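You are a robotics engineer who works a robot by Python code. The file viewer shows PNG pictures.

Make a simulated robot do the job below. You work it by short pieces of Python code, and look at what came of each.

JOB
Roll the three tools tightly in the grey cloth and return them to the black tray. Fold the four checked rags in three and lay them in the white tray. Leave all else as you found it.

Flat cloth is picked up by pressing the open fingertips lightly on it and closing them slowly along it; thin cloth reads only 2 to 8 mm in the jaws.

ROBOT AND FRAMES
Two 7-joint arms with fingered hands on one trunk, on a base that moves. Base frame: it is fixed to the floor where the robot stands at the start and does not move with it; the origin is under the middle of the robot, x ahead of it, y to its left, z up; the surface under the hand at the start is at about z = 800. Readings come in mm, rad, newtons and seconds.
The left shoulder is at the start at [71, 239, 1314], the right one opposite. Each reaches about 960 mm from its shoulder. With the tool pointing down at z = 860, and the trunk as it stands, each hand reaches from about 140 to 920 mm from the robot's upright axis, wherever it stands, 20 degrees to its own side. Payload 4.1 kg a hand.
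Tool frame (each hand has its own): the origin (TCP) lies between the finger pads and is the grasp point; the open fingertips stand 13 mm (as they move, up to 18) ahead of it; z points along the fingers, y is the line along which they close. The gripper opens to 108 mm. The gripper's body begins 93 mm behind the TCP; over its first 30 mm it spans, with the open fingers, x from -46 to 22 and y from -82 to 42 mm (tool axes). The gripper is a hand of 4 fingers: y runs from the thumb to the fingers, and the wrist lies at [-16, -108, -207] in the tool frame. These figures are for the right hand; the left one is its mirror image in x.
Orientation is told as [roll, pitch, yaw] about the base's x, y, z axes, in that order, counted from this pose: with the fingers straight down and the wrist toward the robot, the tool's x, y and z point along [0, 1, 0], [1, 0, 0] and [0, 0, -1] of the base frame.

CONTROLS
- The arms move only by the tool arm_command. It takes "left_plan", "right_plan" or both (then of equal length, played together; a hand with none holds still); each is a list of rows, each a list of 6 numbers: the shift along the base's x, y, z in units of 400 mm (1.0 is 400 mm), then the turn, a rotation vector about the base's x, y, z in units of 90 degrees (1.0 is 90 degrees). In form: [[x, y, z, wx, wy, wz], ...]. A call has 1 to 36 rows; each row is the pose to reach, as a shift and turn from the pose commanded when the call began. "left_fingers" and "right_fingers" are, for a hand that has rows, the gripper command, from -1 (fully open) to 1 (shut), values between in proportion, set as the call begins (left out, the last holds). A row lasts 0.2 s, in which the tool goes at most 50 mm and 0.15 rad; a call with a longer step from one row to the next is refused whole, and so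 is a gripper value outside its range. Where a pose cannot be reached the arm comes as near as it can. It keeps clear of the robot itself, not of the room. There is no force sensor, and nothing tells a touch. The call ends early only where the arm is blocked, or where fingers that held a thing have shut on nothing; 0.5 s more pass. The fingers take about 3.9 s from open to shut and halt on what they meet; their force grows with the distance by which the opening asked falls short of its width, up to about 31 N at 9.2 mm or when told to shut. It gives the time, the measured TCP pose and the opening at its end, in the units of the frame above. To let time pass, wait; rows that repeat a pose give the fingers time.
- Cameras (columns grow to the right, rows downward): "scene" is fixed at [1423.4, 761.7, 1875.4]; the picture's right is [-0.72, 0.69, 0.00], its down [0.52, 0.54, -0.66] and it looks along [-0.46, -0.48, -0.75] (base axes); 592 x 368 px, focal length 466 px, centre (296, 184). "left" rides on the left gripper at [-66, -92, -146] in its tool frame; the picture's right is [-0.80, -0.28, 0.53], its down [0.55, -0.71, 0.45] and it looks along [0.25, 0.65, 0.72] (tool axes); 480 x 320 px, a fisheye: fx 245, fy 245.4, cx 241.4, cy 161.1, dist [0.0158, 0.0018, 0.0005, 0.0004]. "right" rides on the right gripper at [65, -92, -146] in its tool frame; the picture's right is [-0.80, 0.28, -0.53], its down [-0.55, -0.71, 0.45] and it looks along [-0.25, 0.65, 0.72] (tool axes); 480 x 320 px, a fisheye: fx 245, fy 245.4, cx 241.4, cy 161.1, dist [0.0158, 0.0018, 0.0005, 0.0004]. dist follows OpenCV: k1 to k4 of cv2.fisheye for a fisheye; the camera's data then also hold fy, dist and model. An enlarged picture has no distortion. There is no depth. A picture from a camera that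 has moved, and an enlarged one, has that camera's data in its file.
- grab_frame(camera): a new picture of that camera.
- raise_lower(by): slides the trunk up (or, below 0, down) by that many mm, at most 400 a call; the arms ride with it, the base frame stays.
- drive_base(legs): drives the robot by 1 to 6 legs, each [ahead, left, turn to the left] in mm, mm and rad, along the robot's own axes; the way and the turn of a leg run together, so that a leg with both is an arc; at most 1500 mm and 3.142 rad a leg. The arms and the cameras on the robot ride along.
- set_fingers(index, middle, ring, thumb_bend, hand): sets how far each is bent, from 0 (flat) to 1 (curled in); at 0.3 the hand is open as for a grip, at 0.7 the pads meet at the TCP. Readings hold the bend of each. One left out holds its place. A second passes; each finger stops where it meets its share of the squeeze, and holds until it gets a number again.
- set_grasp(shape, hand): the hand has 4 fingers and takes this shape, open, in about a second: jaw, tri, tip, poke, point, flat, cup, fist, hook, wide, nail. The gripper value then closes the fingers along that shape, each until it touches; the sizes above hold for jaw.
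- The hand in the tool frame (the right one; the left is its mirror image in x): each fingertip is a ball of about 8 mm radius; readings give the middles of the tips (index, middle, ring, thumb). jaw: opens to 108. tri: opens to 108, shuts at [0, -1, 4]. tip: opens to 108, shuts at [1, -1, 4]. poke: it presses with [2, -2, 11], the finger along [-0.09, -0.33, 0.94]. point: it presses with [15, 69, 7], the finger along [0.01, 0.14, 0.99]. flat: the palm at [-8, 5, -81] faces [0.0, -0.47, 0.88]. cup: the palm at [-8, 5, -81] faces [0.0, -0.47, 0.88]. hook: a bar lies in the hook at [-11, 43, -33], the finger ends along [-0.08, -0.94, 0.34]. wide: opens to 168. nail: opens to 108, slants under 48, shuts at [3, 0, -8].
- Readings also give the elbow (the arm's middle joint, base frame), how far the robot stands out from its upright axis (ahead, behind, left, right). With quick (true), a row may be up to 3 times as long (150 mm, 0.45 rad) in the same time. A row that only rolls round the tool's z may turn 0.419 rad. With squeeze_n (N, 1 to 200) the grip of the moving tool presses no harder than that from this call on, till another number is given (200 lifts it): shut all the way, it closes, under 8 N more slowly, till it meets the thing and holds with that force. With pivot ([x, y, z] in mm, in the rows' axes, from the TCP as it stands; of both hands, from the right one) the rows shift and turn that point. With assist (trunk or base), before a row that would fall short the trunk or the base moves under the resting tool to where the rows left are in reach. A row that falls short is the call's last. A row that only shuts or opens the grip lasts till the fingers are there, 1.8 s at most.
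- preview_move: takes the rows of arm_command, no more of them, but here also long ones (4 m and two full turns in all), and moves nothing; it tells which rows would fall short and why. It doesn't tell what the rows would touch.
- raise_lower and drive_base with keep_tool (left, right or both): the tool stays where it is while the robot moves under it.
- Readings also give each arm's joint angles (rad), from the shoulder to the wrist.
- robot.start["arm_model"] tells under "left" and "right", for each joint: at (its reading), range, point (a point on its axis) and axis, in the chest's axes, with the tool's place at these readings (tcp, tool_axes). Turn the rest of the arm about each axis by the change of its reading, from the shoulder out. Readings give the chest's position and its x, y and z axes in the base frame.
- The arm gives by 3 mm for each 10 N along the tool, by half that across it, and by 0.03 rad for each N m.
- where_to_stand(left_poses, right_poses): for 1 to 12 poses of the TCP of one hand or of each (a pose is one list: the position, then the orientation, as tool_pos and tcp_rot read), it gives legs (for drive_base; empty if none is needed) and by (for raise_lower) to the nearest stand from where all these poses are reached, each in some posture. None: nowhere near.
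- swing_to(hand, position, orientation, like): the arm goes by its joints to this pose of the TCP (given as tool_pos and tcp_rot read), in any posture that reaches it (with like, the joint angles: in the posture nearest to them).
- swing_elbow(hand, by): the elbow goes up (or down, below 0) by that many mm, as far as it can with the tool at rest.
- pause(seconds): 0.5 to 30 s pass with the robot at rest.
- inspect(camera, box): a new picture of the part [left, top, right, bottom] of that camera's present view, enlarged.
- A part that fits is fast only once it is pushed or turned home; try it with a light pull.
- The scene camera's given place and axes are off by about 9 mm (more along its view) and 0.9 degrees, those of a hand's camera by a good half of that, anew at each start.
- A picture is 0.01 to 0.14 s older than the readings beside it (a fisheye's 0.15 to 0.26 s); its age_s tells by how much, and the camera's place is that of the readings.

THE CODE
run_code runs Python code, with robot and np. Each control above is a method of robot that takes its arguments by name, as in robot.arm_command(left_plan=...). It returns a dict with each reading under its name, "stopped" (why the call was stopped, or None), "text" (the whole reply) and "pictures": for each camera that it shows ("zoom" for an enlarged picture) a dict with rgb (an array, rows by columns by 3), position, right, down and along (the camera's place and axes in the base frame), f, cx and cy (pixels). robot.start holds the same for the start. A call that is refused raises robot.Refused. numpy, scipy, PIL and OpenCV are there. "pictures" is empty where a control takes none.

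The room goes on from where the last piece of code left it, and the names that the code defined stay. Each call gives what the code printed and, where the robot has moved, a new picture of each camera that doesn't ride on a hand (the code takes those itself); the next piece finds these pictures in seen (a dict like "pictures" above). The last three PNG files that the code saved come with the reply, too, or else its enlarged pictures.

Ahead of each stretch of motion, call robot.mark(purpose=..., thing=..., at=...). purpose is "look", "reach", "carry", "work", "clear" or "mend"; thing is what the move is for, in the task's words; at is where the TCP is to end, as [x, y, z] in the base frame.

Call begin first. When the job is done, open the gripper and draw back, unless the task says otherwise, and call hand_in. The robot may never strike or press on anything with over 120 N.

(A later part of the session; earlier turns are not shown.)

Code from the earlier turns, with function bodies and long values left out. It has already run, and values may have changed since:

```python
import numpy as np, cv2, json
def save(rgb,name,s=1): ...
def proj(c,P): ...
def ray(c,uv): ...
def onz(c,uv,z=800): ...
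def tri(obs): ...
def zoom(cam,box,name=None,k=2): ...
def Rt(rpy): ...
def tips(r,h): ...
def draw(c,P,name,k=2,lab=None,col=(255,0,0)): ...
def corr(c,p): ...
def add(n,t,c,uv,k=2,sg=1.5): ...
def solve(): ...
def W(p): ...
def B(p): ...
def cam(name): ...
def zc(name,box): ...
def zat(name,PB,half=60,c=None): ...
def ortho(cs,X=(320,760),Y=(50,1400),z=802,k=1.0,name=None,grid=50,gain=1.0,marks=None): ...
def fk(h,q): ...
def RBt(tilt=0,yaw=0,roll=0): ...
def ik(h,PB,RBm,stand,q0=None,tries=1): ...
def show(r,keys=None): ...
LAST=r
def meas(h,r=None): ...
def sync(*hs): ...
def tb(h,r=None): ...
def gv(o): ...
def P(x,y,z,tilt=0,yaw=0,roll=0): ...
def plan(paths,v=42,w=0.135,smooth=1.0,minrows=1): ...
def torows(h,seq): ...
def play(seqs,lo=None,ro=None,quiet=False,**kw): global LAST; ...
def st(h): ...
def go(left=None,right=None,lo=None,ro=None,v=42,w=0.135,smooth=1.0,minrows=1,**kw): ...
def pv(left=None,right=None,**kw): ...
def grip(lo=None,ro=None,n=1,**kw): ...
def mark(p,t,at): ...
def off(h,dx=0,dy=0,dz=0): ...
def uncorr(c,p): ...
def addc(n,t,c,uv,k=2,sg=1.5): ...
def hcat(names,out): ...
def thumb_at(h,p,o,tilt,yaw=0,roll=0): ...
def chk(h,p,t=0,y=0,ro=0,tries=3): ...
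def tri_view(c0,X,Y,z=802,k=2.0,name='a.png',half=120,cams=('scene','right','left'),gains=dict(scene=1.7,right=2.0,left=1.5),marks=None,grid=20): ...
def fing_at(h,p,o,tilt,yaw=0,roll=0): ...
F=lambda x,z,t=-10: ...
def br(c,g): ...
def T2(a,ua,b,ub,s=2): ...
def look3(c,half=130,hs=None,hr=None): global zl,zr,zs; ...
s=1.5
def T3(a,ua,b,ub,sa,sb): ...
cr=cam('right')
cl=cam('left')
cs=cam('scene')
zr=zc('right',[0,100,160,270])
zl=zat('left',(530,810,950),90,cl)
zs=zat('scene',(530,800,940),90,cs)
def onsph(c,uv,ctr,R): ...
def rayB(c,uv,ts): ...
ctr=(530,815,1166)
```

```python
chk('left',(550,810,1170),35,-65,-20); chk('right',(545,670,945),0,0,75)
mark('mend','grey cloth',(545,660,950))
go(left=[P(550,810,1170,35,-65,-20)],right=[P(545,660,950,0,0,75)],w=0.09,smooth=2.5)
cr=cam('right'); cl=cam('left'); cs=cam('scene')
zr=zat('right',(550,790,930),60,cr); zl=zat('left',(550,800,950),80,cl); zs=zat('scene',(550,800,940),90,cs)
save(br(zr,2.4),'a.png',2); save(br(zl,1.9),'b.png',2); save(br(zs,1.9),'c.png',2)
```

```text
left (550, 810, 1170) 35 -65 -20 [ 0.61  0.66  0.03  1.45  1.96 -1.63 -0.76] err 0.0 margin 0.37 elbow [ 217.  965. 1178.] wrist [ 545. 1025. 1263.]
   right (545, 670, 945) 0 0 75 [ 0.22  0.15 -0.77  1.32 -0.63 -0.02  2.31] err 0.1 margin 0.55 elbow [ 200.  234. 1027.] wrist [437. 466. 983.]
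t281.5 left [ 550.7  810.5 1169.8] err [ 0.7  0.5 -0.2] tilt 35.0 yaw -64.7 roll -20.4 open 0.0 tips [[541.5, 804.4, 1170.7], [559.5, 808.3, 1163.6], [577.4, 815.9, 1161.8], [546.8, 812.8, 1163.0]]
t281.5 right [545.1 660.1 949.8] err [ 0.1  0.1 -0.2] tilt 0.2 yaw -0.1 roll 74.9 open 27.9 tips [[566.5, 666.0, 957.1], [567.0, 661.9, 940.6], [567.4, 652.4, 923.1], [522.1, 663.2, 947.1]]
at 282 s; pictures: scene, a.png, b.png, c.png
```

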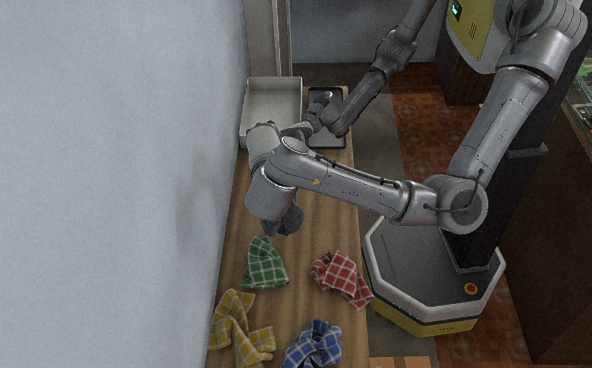

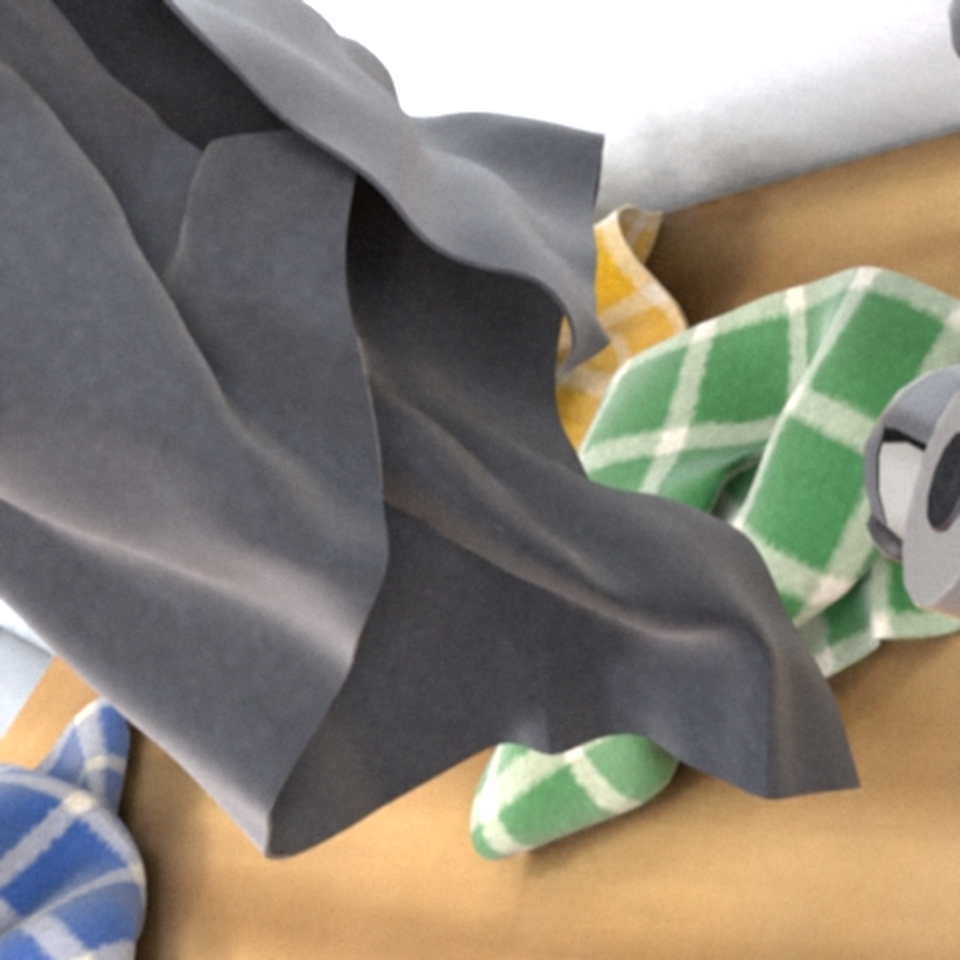

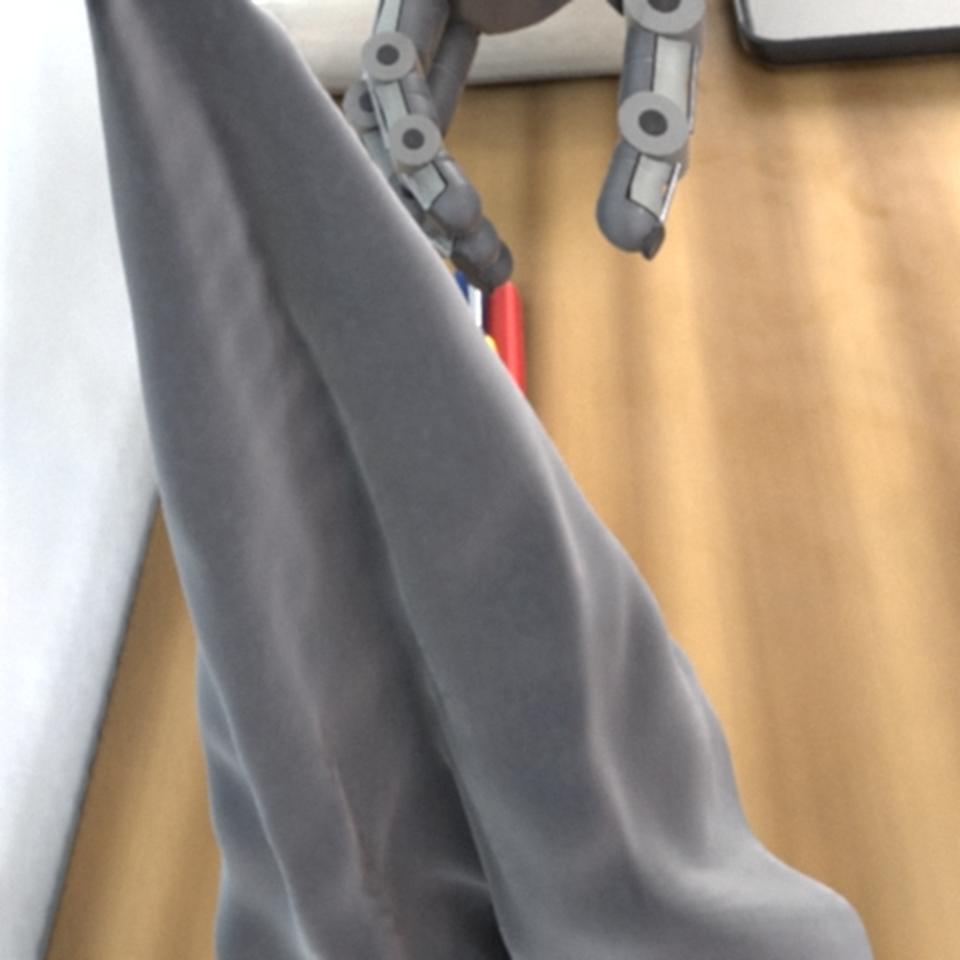

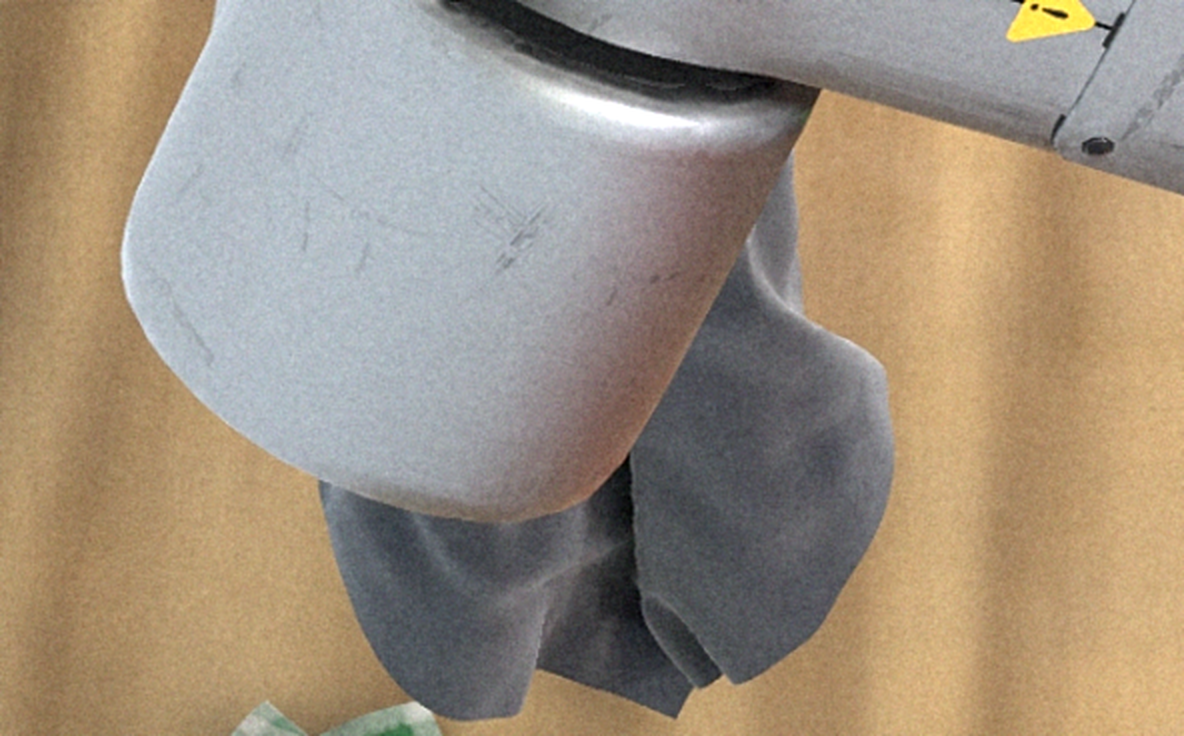

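```python
cr=cam('right'); cl=cam('left'); cs=cam('scene')
zr=zc('right',[0,20,230,250]); zr2=zat('right',(560,780,950),35,cr); 
save(br(zr,2.6),'a.png',2); save(br(zr2,2.6),'b.png',2); save(br(cl,1.8),'c.png',2)
```

```text
at 282 s; pictures: a.png, b.png, c.png
```

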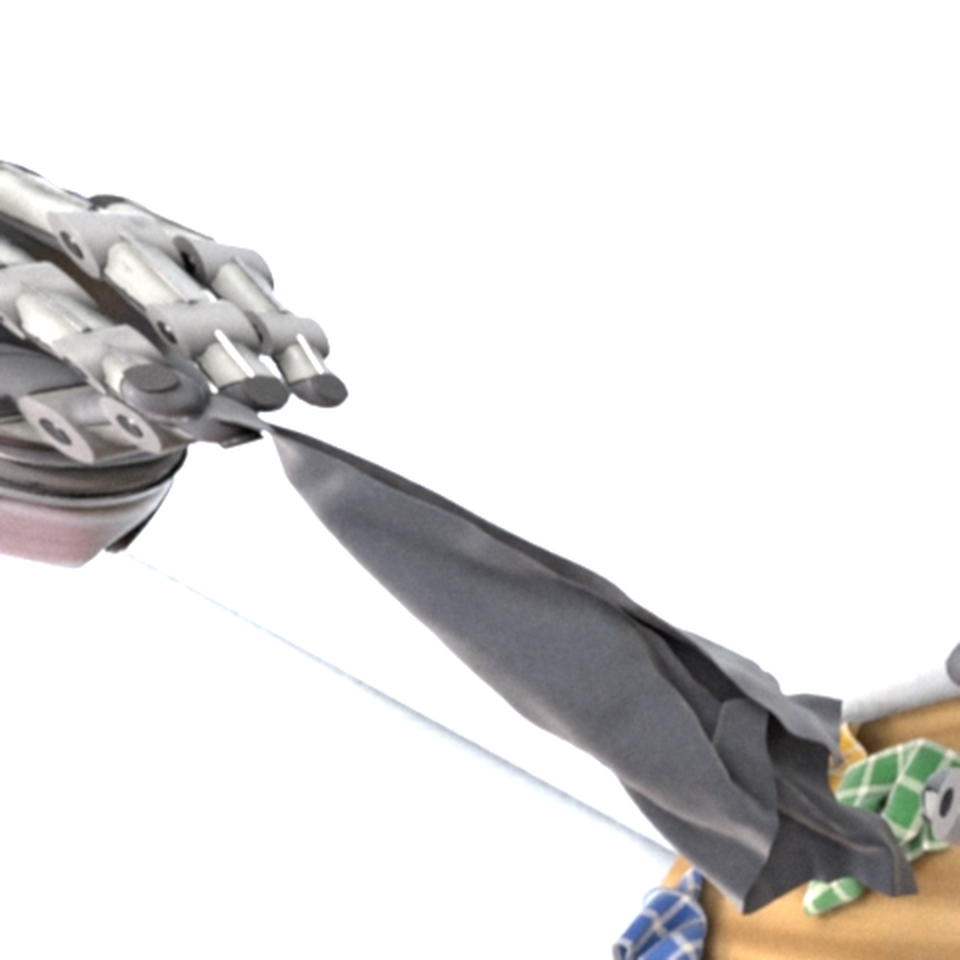

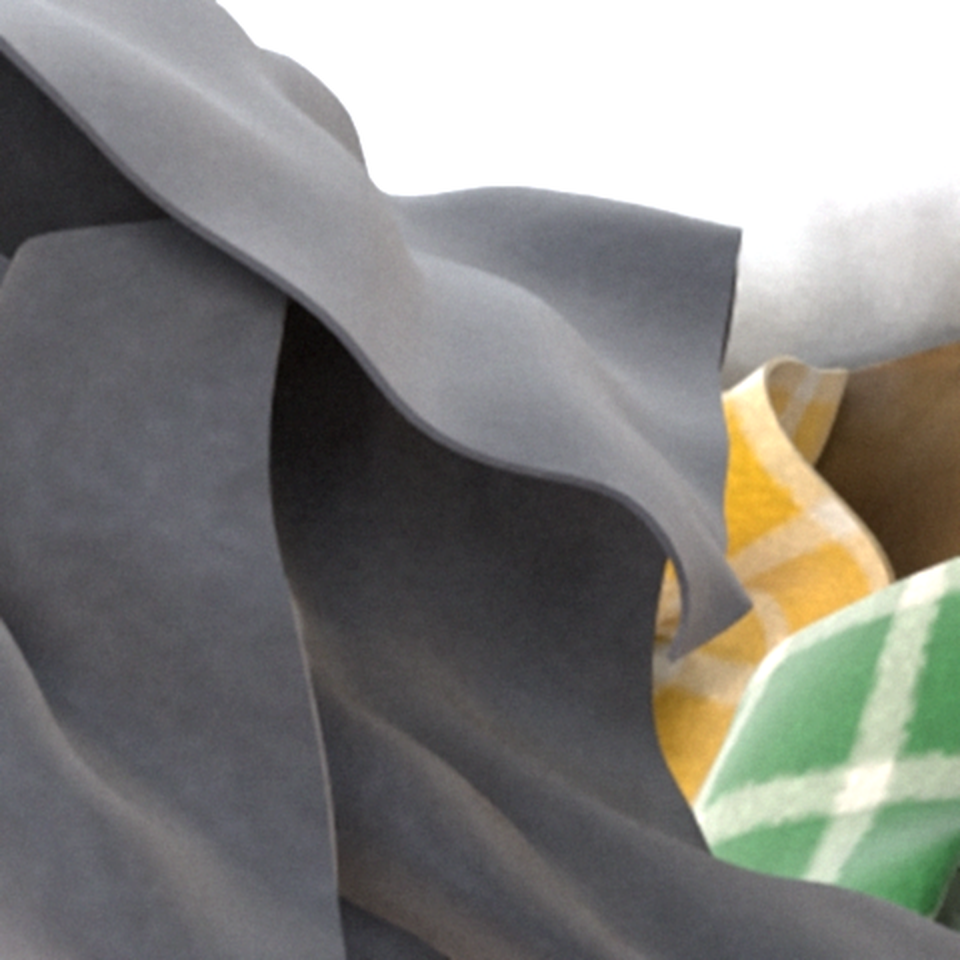

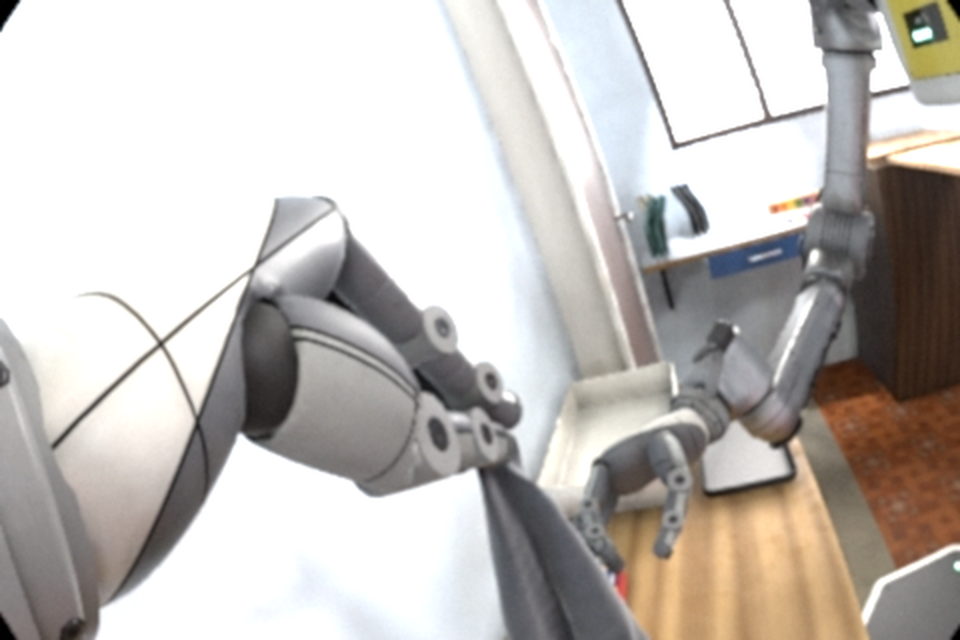

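```python
zA=zr2; zAw=zat('right',(550,790,930),60,cr)
go(right=[P(572,700,940,0,0,80)],v=25)
cr=cam('right'); zB=zat('right',(560,780,950),35,cr); zBw=zat('right',(550,790,930),60,cr)
save(br(zA,2.6),'a.png',1.5); save(br(zB,2.6),'b.png',1.5); hcat(['a.png','b.png'],'e.png')
save(br(zAw,2.6),'a.png',1.5); save(br(zBw,2.6),'b.png',1.5); hcat(['a.png','b.png'],'f.png')
```

```text
t282.9 right [571.8 700.  940.3] err [-0.2  0.   0.3] tilt -0.0 yaw 0.3 roll 80.0 open 27.9 tips [[593.1, 705.5, 948.0], [593.7, 702.8, 931.2], [594.0, 694.9, 913.0], [548.7, 703.3, 938.0]]
at 283 s; pictures: scene, e.png, f.png
```

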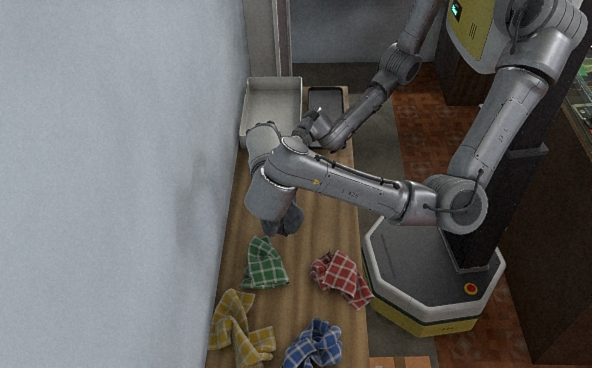

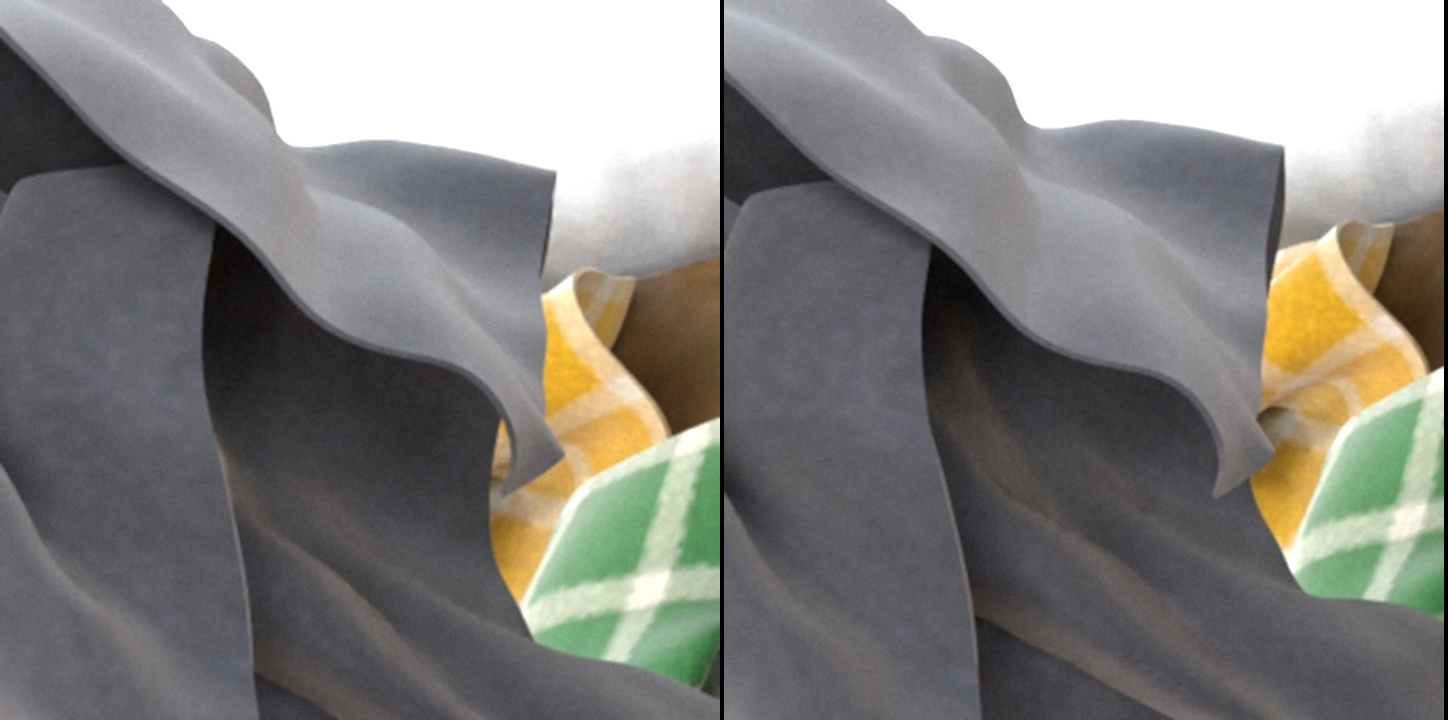

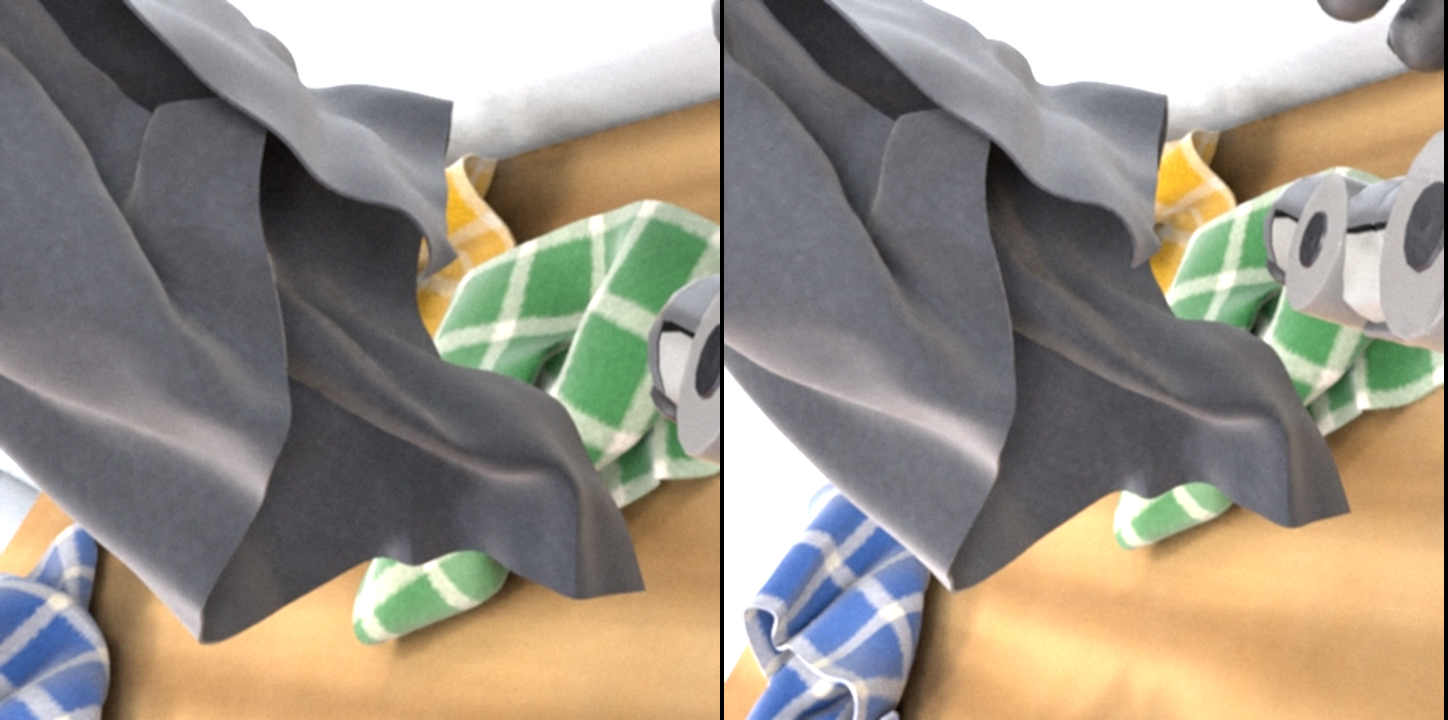

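```python
print(B(zA['position']),B(zB['position']))
for n,a,b in (('corner',(505,493),(1216-724,497)),('corner2',(564,455),(1274-724,452)),('lobe tip',(555,172),(1283-724,147)),('edge bend',(455,367),(1160-724,372)),('edge bend2',(320,318),(1030-724,333)),('near flap',(15,181),(746-724,196)),('notch',(285,146),(1030-724,127))):
    print(n,T3(zA,a,zB,b,s,s))
for n,a,b in (('low',(644,590),(1350-724,512)),('low2',(578,597),(1292-724,526)),('lobe',(205,641),(955-724,591)),('nf',(267,495),(1000-724,470)),('nf2',(290,410),(1015-724,400))):
    print(n,T3(zAw,a,zBw,b,s,s))
ctr=(547,809,1165)
for R in (240,250,258): print(R,onsph(zB,np.array((1216-724,497))/s,ctr,R))
print(T3(zAw,(644,590),zs,(678,716),s,2))
```

```text
[ 456.19  535.78 1048.53] [ 483.76  566.7  1027.75]
corner (array([543.8, 746.9, 944.6]), 0.2)
corner2 (array([550. , 747. , 941.1]), 0.1)
lobe tip (array([613.8, 823.8, 922.6]), 0.2)
edge bend (array([550.5, 747.2, 954.8]), 0.2)
edge bend2 (array([550.6, 756.4, 964.5]), 0.5)
near flap (array([559.9, 794.6, 985. ]), 0.1)
notch (array([600.2, 835.5, 951.2]), 0.7)
low (array([547.5, 828.3, 813.6]), 0.2)
low2 (array([535.5, 818.3, 838.8]), 0.1)
lobe (array([495.5, 817.9, 915.1]), 0.5)
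nf (array([512.8, 782.6, 934.1]), 0.1)
nf2 (array([520.3, 763.2, 946.3]), 0.5)
240 [array([511.2, 649.1, 989.6]), array([556.8, 786. , 926.3])]
250 [array([ 503.5,  626. , 1000.3]), array([564.5, 809.1, 915.6])]
258 [array([ 498.4,  610.6, 1007.5]), array([569.7, 824.6, 908.5])]
(array([541.4, 810. , 828.1]), 0.4)
at 283 s; pictures: none, as the robot has not moved
```

```python
chk('right',(541,720,951),0,-25,80)
mark('mend','grey cloth',(555,757,952))
go(right=[P(541,718,951,0,-25,80)],ro=24,v=25,w=0.11)
cr=cam('right'); zC=zat('right',(555,765,950),35,cr); zl=zat('left',(550,760,950),45)
save(br(zB,2.6),'a.png',1.5); save(br(zC,2.6),'b.png',1.5); hcat(['a.png','b.png'],'e.png'); save(br(zl,1.9),'f.png',1.5)
```

```text
right (541, 720, 951) 0 -25 80 [ 0.08 -0.17 -0.6   1.23 -1.56 -0.32  2.98] err 22.9 margin 0.02 elbow [ 128.  337. 1024.] wrist [357. 576. 997.]
t284.2 right [564.3 704.6 942.1] err [ 23.3 -13.4  -8.9] tilt -0.1 yaw -6.0 roll 79.7 open 22.2 tips [[579.8, 706.9, 949.7], [580.6, 703.5, 933.3], [584.1, 697.6, 915.2], [554.2, 706.0, 942.8]]
at 285 s; pictures: scene, e.png, f.png
```

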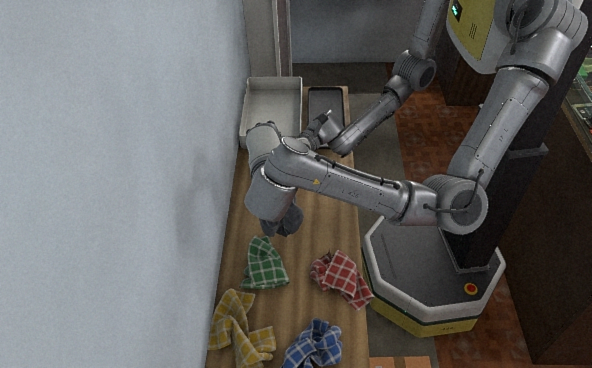

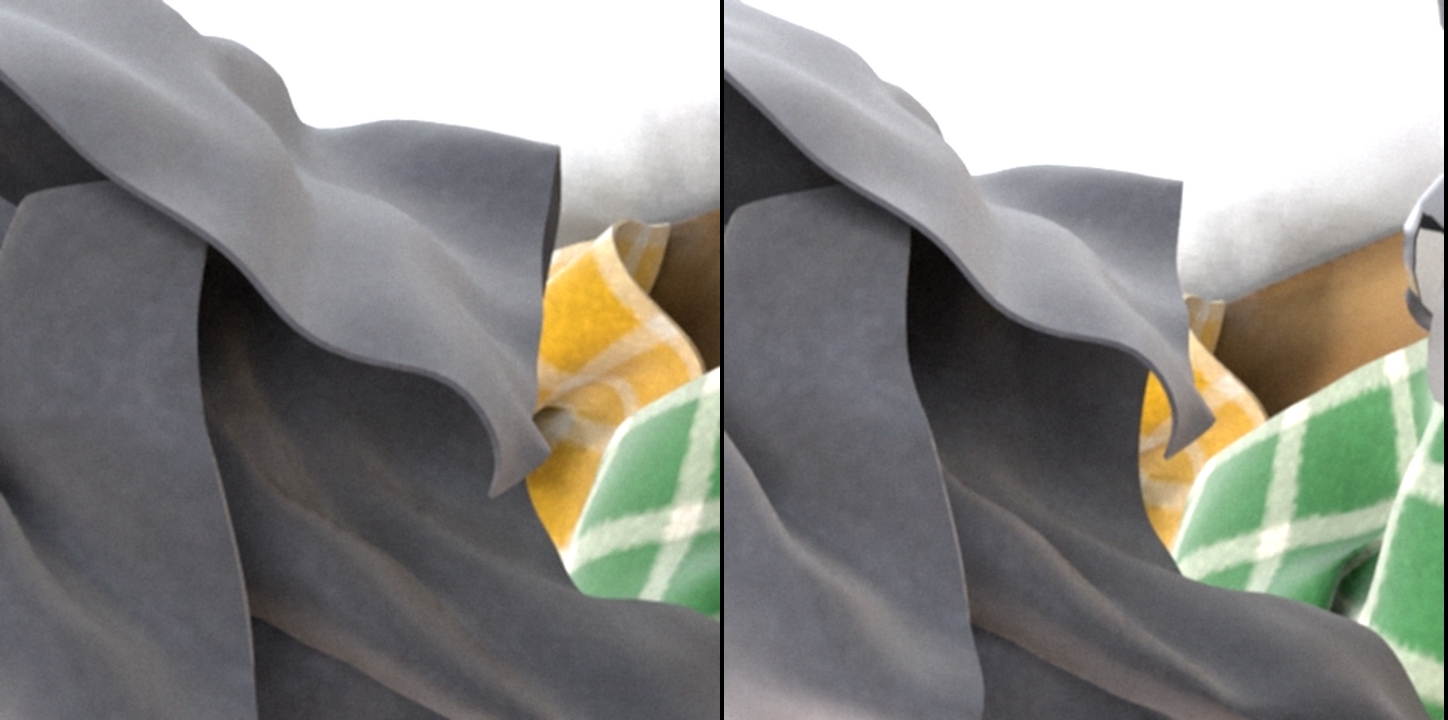

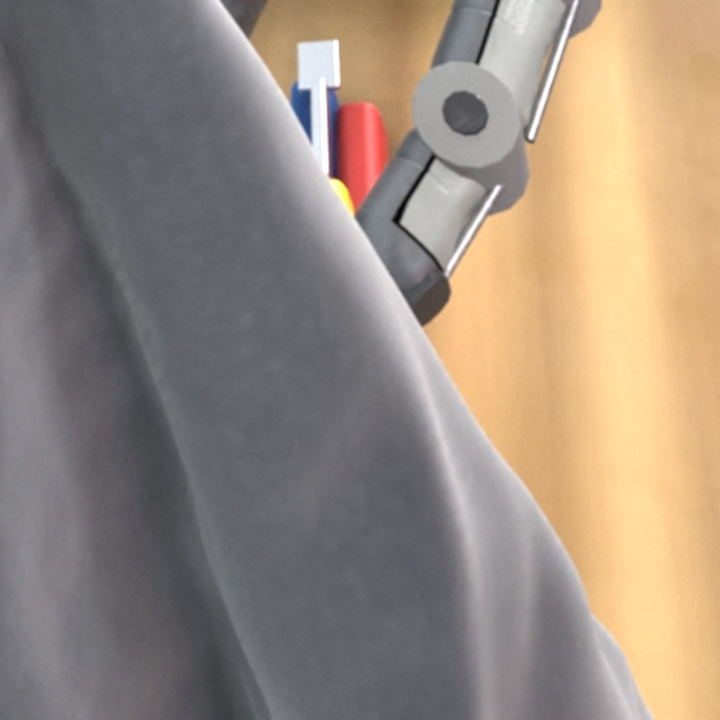

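```python
sync('right'); print(LAST['right_joint angles']); print(B(zC['position']))
def TN(obs):
    r=tri([(c,np.array(u)/sc) for c,u,sc in obs]); return B(r[0]).round(1),np.round(r[1],1)
for n,a,b,c in (('corner',(505,493),(492,497),(1166-724,457)),('corner2',(564,455),(550,452),(1216-724,423)),('lobe tip',(555,172),(559,147),(1182-724,182)),('edge bend',(455,367),(436,372),(1125-724,345)),('edge bend2',(320,318),(306,333),(1005-724,311)),('near flap',(15,181),(22,196),(738-724,205))):
    print(n,TN([(zA,a,s),(zB,b,s),(zC,c,s)]),T3(zB,b,zC,c,s,s))
for y,ro in ((0,80),(0,60),(-15,60),(-25,55),(-30,45),(-20,70)):
    chk('right',(560,765,945),0,y,ro)
```

```text
[0.159, -0.126, -0.517, 1.161, -0.756, 0.101, 2.175]
[ 463.06  581.93 1030.43]
corner (array([551.5, 768.4, 934.5]), array([1.2, 0.5, 0.7])) (array([551.8, 770.8, 933.5]), 0.1)
corner2 (array([559.2, 770.6, 929.4]), array([1.2, 0.5, 0.8])) (array([559.2, 772.3, 928.6]), 0.2)
lobe tip (array([608.5, 813.5, 926.8]), array([0.3, 0.3, 0.2])) (array([609. , 814.1, 926.5]), 0.2)
edge bend (array([556.3, 762. , 948.4]), array([0.9, 0.4, 0.7])) (array([556. , 762.4, 948.1]), 0.4)
edge bend2 (array([554.7, 767.5, 960.4]), array([0.9, 0.4, 0.5])) (array([554.2, 767.3, 960.2]), 0.1)
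near flap (array([558. , 789. , 986.1]), array([0.5, 0.1, 0.4])) (array([557.1, 786.3, 986.4]), 0.1)
   right (560, 765, 945) 0 0 80 [ 0.29 -0.17 -0.6   1.01 -0.51  0.12  2.  ] err 0.1 margin 0.23 elbow [ 198.  353. 1042.] wrist [452. 558. 965.]
   right (560, 765, 945) 0 0 60 [ 0.45  0.03 -0.95  1.25 -0.34 -0.42  2.03] err 0.0 margin 0.43 elbow [ 262.  301. 1055.] wrist [ 452.  578. 1034.]
   right (560, 765, 945) 0 -15 60 [ 0.3  -0.16 -0.78  1.19 -0.75 -0.54  2.2 ] err 0.0 margin 0.25 elbow [ 197.  353. 1041.] wrist [ 407.  612. 1034.]
   right (560, 765, 945) 0 -25 55 [ 0.37 -0.16 -0.9   1.17 -0.79 -0.84  2.37] err 0.0 margin 0.24 elbow [ 215.  362. 1050.] wrist [ 386.  649. 1050.]
   right (560, 765, 945) 0 -30 45 [ 0.5  -0.16 -1.02  1.17 -0.58 -1.14  2.33] err 0.0 margin 0.24 elbow [ 249.  378. 1070.] wrist [ 387.  682. 1080.]
   right (560, 765, 945) 0 -20 70 [ 0.25 -0.19 -0.68  1.06 -1.32 -0.38  2.79] err 0.7 margin 0.21 elbow [ 181.  358. 1039.] wrist [ 390.  614. 1001.]
at 285 s; pictures: none, as the robot has not moved
```

```python
path=[P(550,735,950,0,-18,56),P(564,771,944,0,-20,55)]
pv(right=path,v=[25,14])
mark('mend','grey cloth',(564,771,944))
go(right=path,ro=24,v=[25,14])
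zC=zat('right',(562,772,945),35); save(br(zC,2.6),'b.png',2)
```

```text
every row is in reach
right fingertips at the last pose, as now bent (base frame): [[960.0, 132.0, 949.0], [950.0, 127.0, 934.0], [939.0, 122.0, 923.0], [937.0, 166.0, 942.0]]
t286.8 right [563.4 771.2 944.4] err [-0.6  0.2  0.4] tilt 0.3 yaw -19.8 roll 55.1 open 24.3 tips [[584.6, 772.0, 949.3], [581.7, 761.6, 933.7], [577.5, 749.5, 922.1], [544.5, 780.4, 941.8]]
at 287 s; pictures: scene, b.png
```

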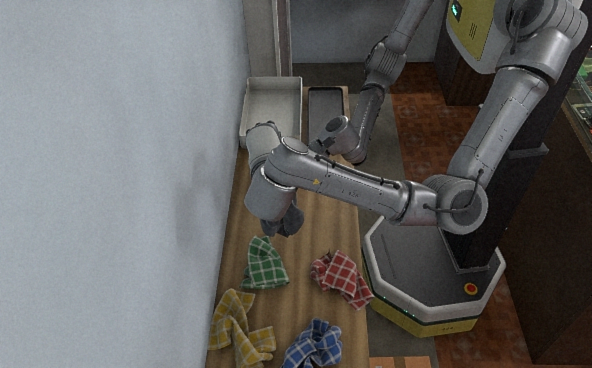

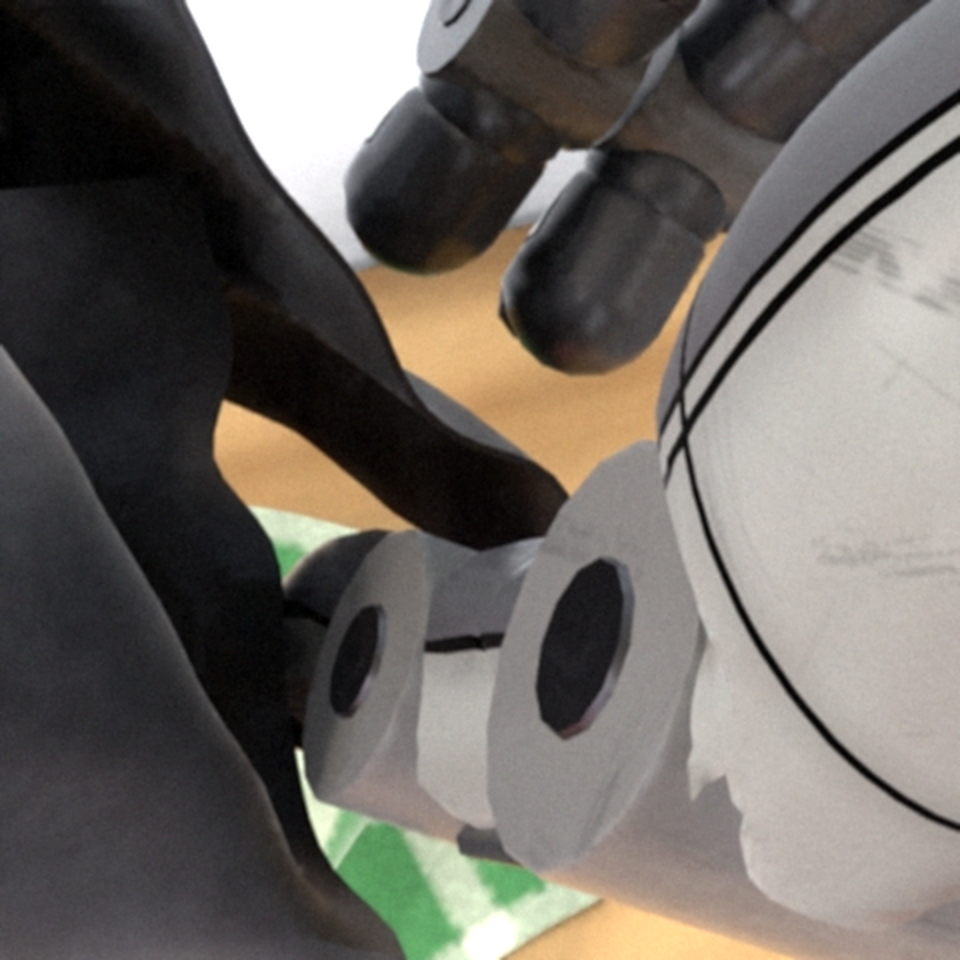

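```python
grip(ro=0,n=1,squeeze_n=20)
zC=zat('right',(562,772,945),35); save(br(zC,2.8),'b.png',2)
for p,t,y,ro in (((600,750,1050),0,0,-45),((635,755,1060),0,0,-45),((420,750,840),0,0,-30),((520,755,940),0,0,-38)): chk('left',p,t,y,ro)
for p,t,y,ro in (((600,510,1050),0,0,55),((635,515,1060),0,0,55),((420,510,840),0,0,30),((520,510,940),0,0,45)): chk('right',p,t,y,ro)
```

```text
t289.5 right [563.6 771.8 944.9] err [-0.4  0.8  0.9] tilt 0.3 yaw -19.7 roll 55.1 open 0.0 tips [[567.8, 778.7, 949.9], [565.5, 771.4, 937.1], [560.1, 757.0, 922.5], [556.5, 779.0, 944.1]]
   left (600, 750, 1050) 0 0 -45 [ 0.39  0.34 -0.02  1.75  0.98 -1.31  0.42] err 0.0 margin 0.70 elbow [ 171.  860. 1073.] wrist [ 492.  908. 1185.]
   left (635, 755, 1060) 0 0 -45 [ 0.48  0.37 -0.06  1.64  1.02 -1.27  0.42] err 0.0 margin 0.74 elbow [ 202.  870. 1094.] wrist [ 527.  913. 1195.]
   left (420, 750, 840) 0 0 -30 [-0.11  0.09  0.01  1.87  0.67 -1.18 -0.05] err 0.1 margin 0.50 elbow [ -10.  752. 1012.] wrist [ 312.  868. 1011.]
   left (520, 755, 940) 0 0 -38 [ 0.14  0.23 -0.01  1.82  0.83 -1.27  0.21] err 0.0 margin 0.63 elbow [  85.  817. 1030.] wrist [ 412.  895. 1093.]
   right (600, 510, 1050) 0 0 55 [ 0.65  0.89 -1.23  1.88 -0.13 -0.49  2.41] err 0.0 margin 0.59 elbow [ 349.   30. 1208.] wrist [ 492.  331. 1155.]
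   right (635, 515, 1060) 0 0 55 [ 0.74  0.88 -1.26  1.8  -0.07 -0.43  2.43] err 0.0 margin 0.58 elbow [ 372.   42. 1225.] wrist [ 527.  336. 1165.]
   right (420, 510, 840) 0 0 30 [ 0.29  0.63 -1.36  1.84 -0.39 -0.92  2.08] err 0.0 margin 0.67 elbow [ 236.   74. 1084.] wrist [ 312.  393. 1011.]
   right (520, 510, 940) 0 0 45 [ 0.46  0.78 -1.27  1.88 -0.27 -0.65  2.27] err 0.0 margin 0.64 elbow [ 298.   43. 1143.] wrist [ 412.  352. 1075.]
at 290 s; pictures: scene, b.png
```

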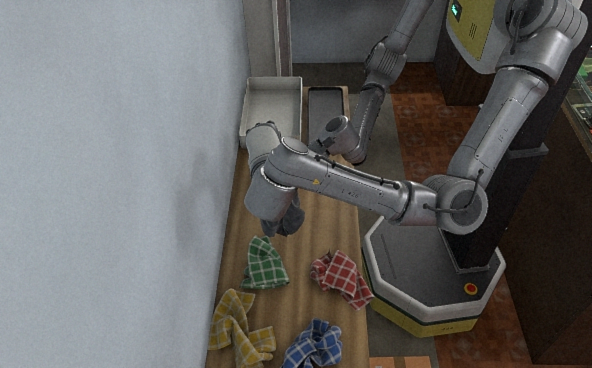

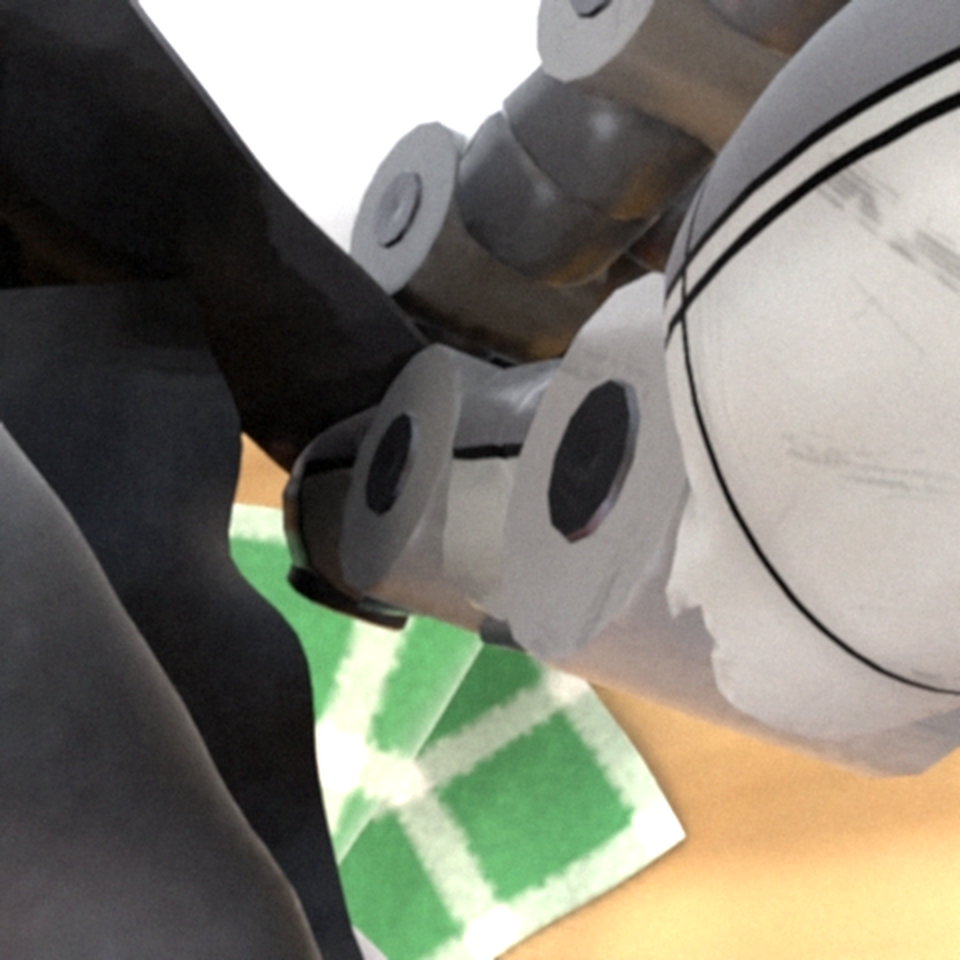

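```python
Lp=[P(552,800,1172,35,-70,-15),P(556,780,1172,35,-78,-8),P(560,760,1160,35,-85,-3),P(565,745,1115,35,-90,0)]
Rp=[P(562,705,975,0,-10,55),P(560,610,1035,0,0,55),P(562,550,1090,0,0,55),P(565,523,1115,0,0,55)]
for a,b in zip(Lp,Rp): print(np.linalg.norm(a[0]-b[0]).round(1),end=' ')
pv(left=Lp,right=Rp,v=30)
```

```text
218.9 218.4 221.4 222.0 every row is in reach
left fingertips at the last pose, as now bent (base frame): [[917.0, 132.0, 1113.0], [930.0, 118.0, 1112.0], [946.0, 108.0, 1115.0], [928.0, 130.0, 1108.0]]
right fingertips at the last pose, as now bent (base frame): [[776.0, -25.0, 1120.0], [771.0, -31.0, 1107.0], [759.0, -41.0, 1094.0], [766.0, -20.0, 1114.0]]
at 290 s; pictures: scene
```

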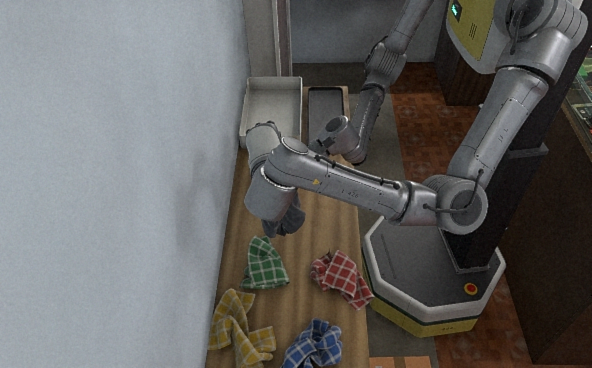

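```python
mark('work','grey cloth',(565,523,1115))
go(left=Lp,right=Rp,v=26,smooth=2)
cr=cam('right'); cl=cam('left'); cs=cam('scene')
zr=zat('right',(565,640,1000),130,cr); zl=zat('left',(565,630,1000),130,cl); zs=zat('scene',(565,630,950),130,cs)
save(br(cr,2.0),'a.png',2); save(br(cl,1.6),'b.png',2); save(br(zs,1.9),'c.png',2)
```

```text
t293.7 left [ 565.9  743.  1114.1] err [ 0.9 -2.  -0.9] tilt 35.3 yaw -89.6 roll -0.1 open 0.0 tips [[555.2, 738.3, 1112.8], [573.9, 738.1, 1112.3], [594.3, 742.3, 1114.1], [564.3, 745.5, 1107.5]]
t293.7 right [ 564.8  523.5 1116.4] err [-0.2  0.5  1.4] tilt 0.2 yaw 0.0 roll 55.0 open 0.0 tips [[566.3, 531.4, 1121.4], [566.7, 523.7, 1108.6], [566.4, 508.3, 1094.1], [555.7, 527.8, 1115.6]]
at 294 s; pictures: scene, a.png, b.png, c.png
```

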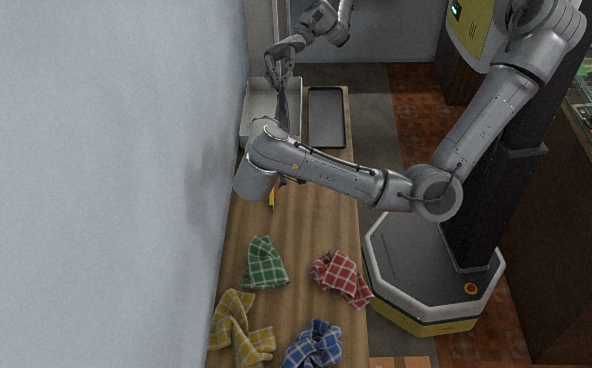

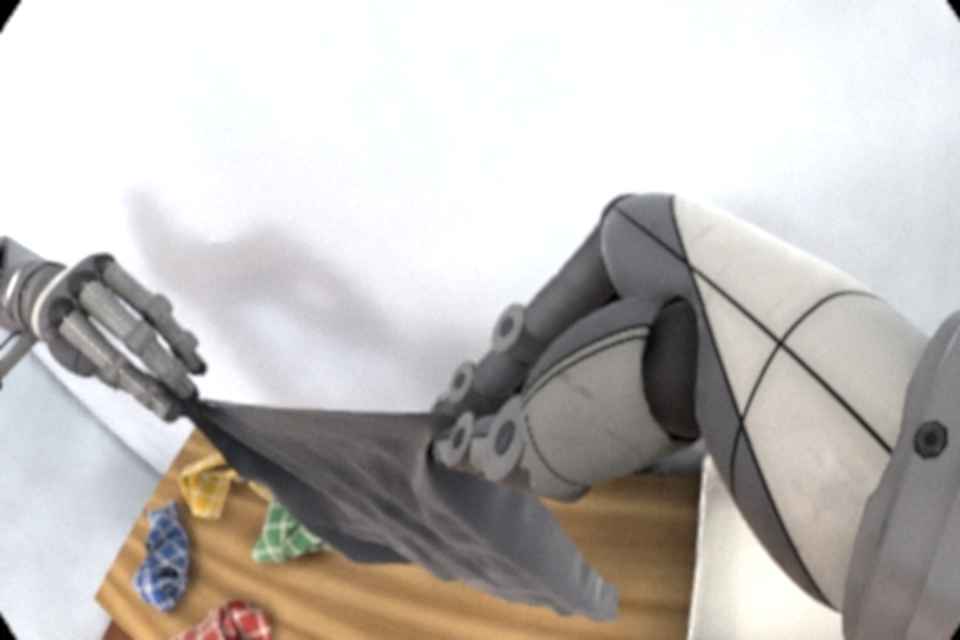

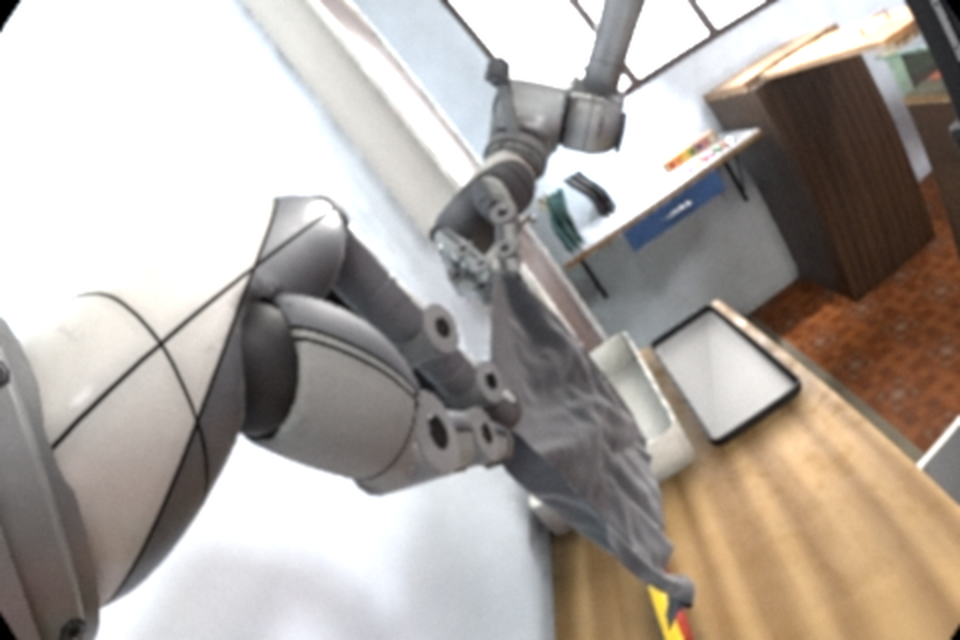

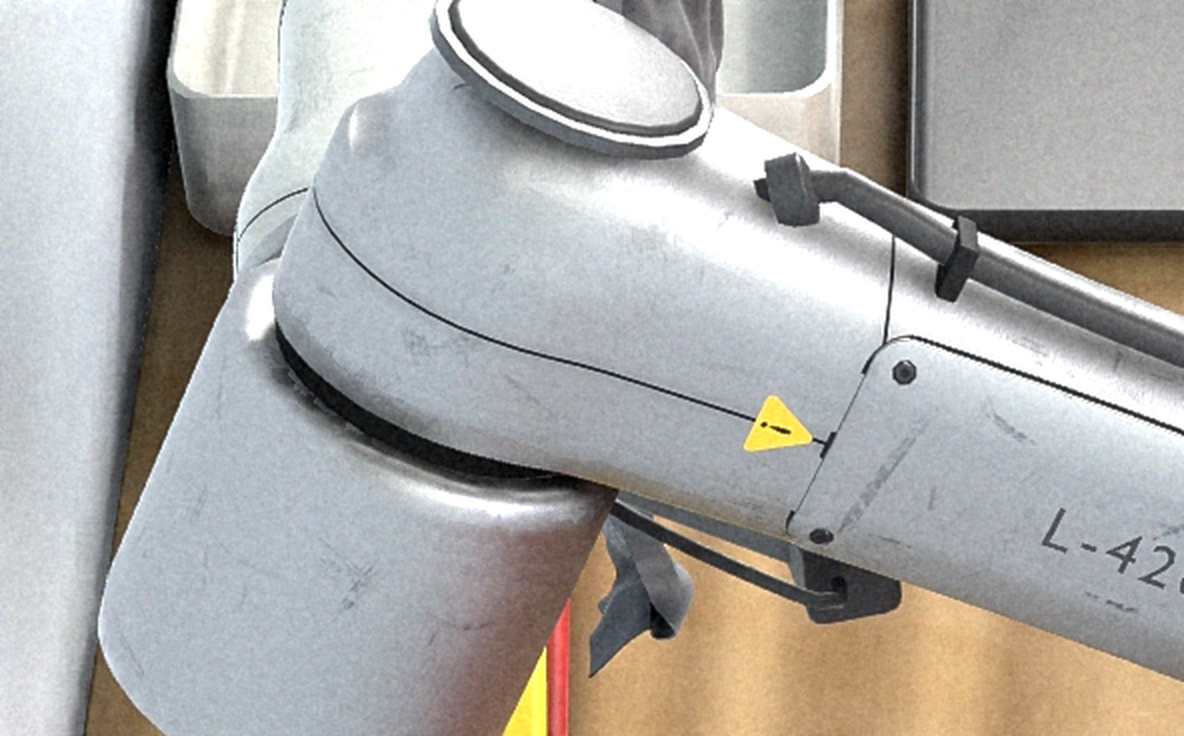

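```python
cr=cam('right'); cl=cam('left')
zr=zat('right',(565,630,900),130,cr); zl=zat('left',(565,650,940),130,cl)
save(br(zr,2.2),'a.png',2); save(br(zl,1.8),'b.png',2)
print(LAST['left_joint angles'],LAST['right_joint angles'])
```

```text
[0.644, 0.586, -0.127, 1.435, 1.929, -1.625, -1.143] [0.574, 0.864, -1.044, 2.161, 0.087, -0.757, 2.133]
at 296 s; pictures: a.png, b.png
```

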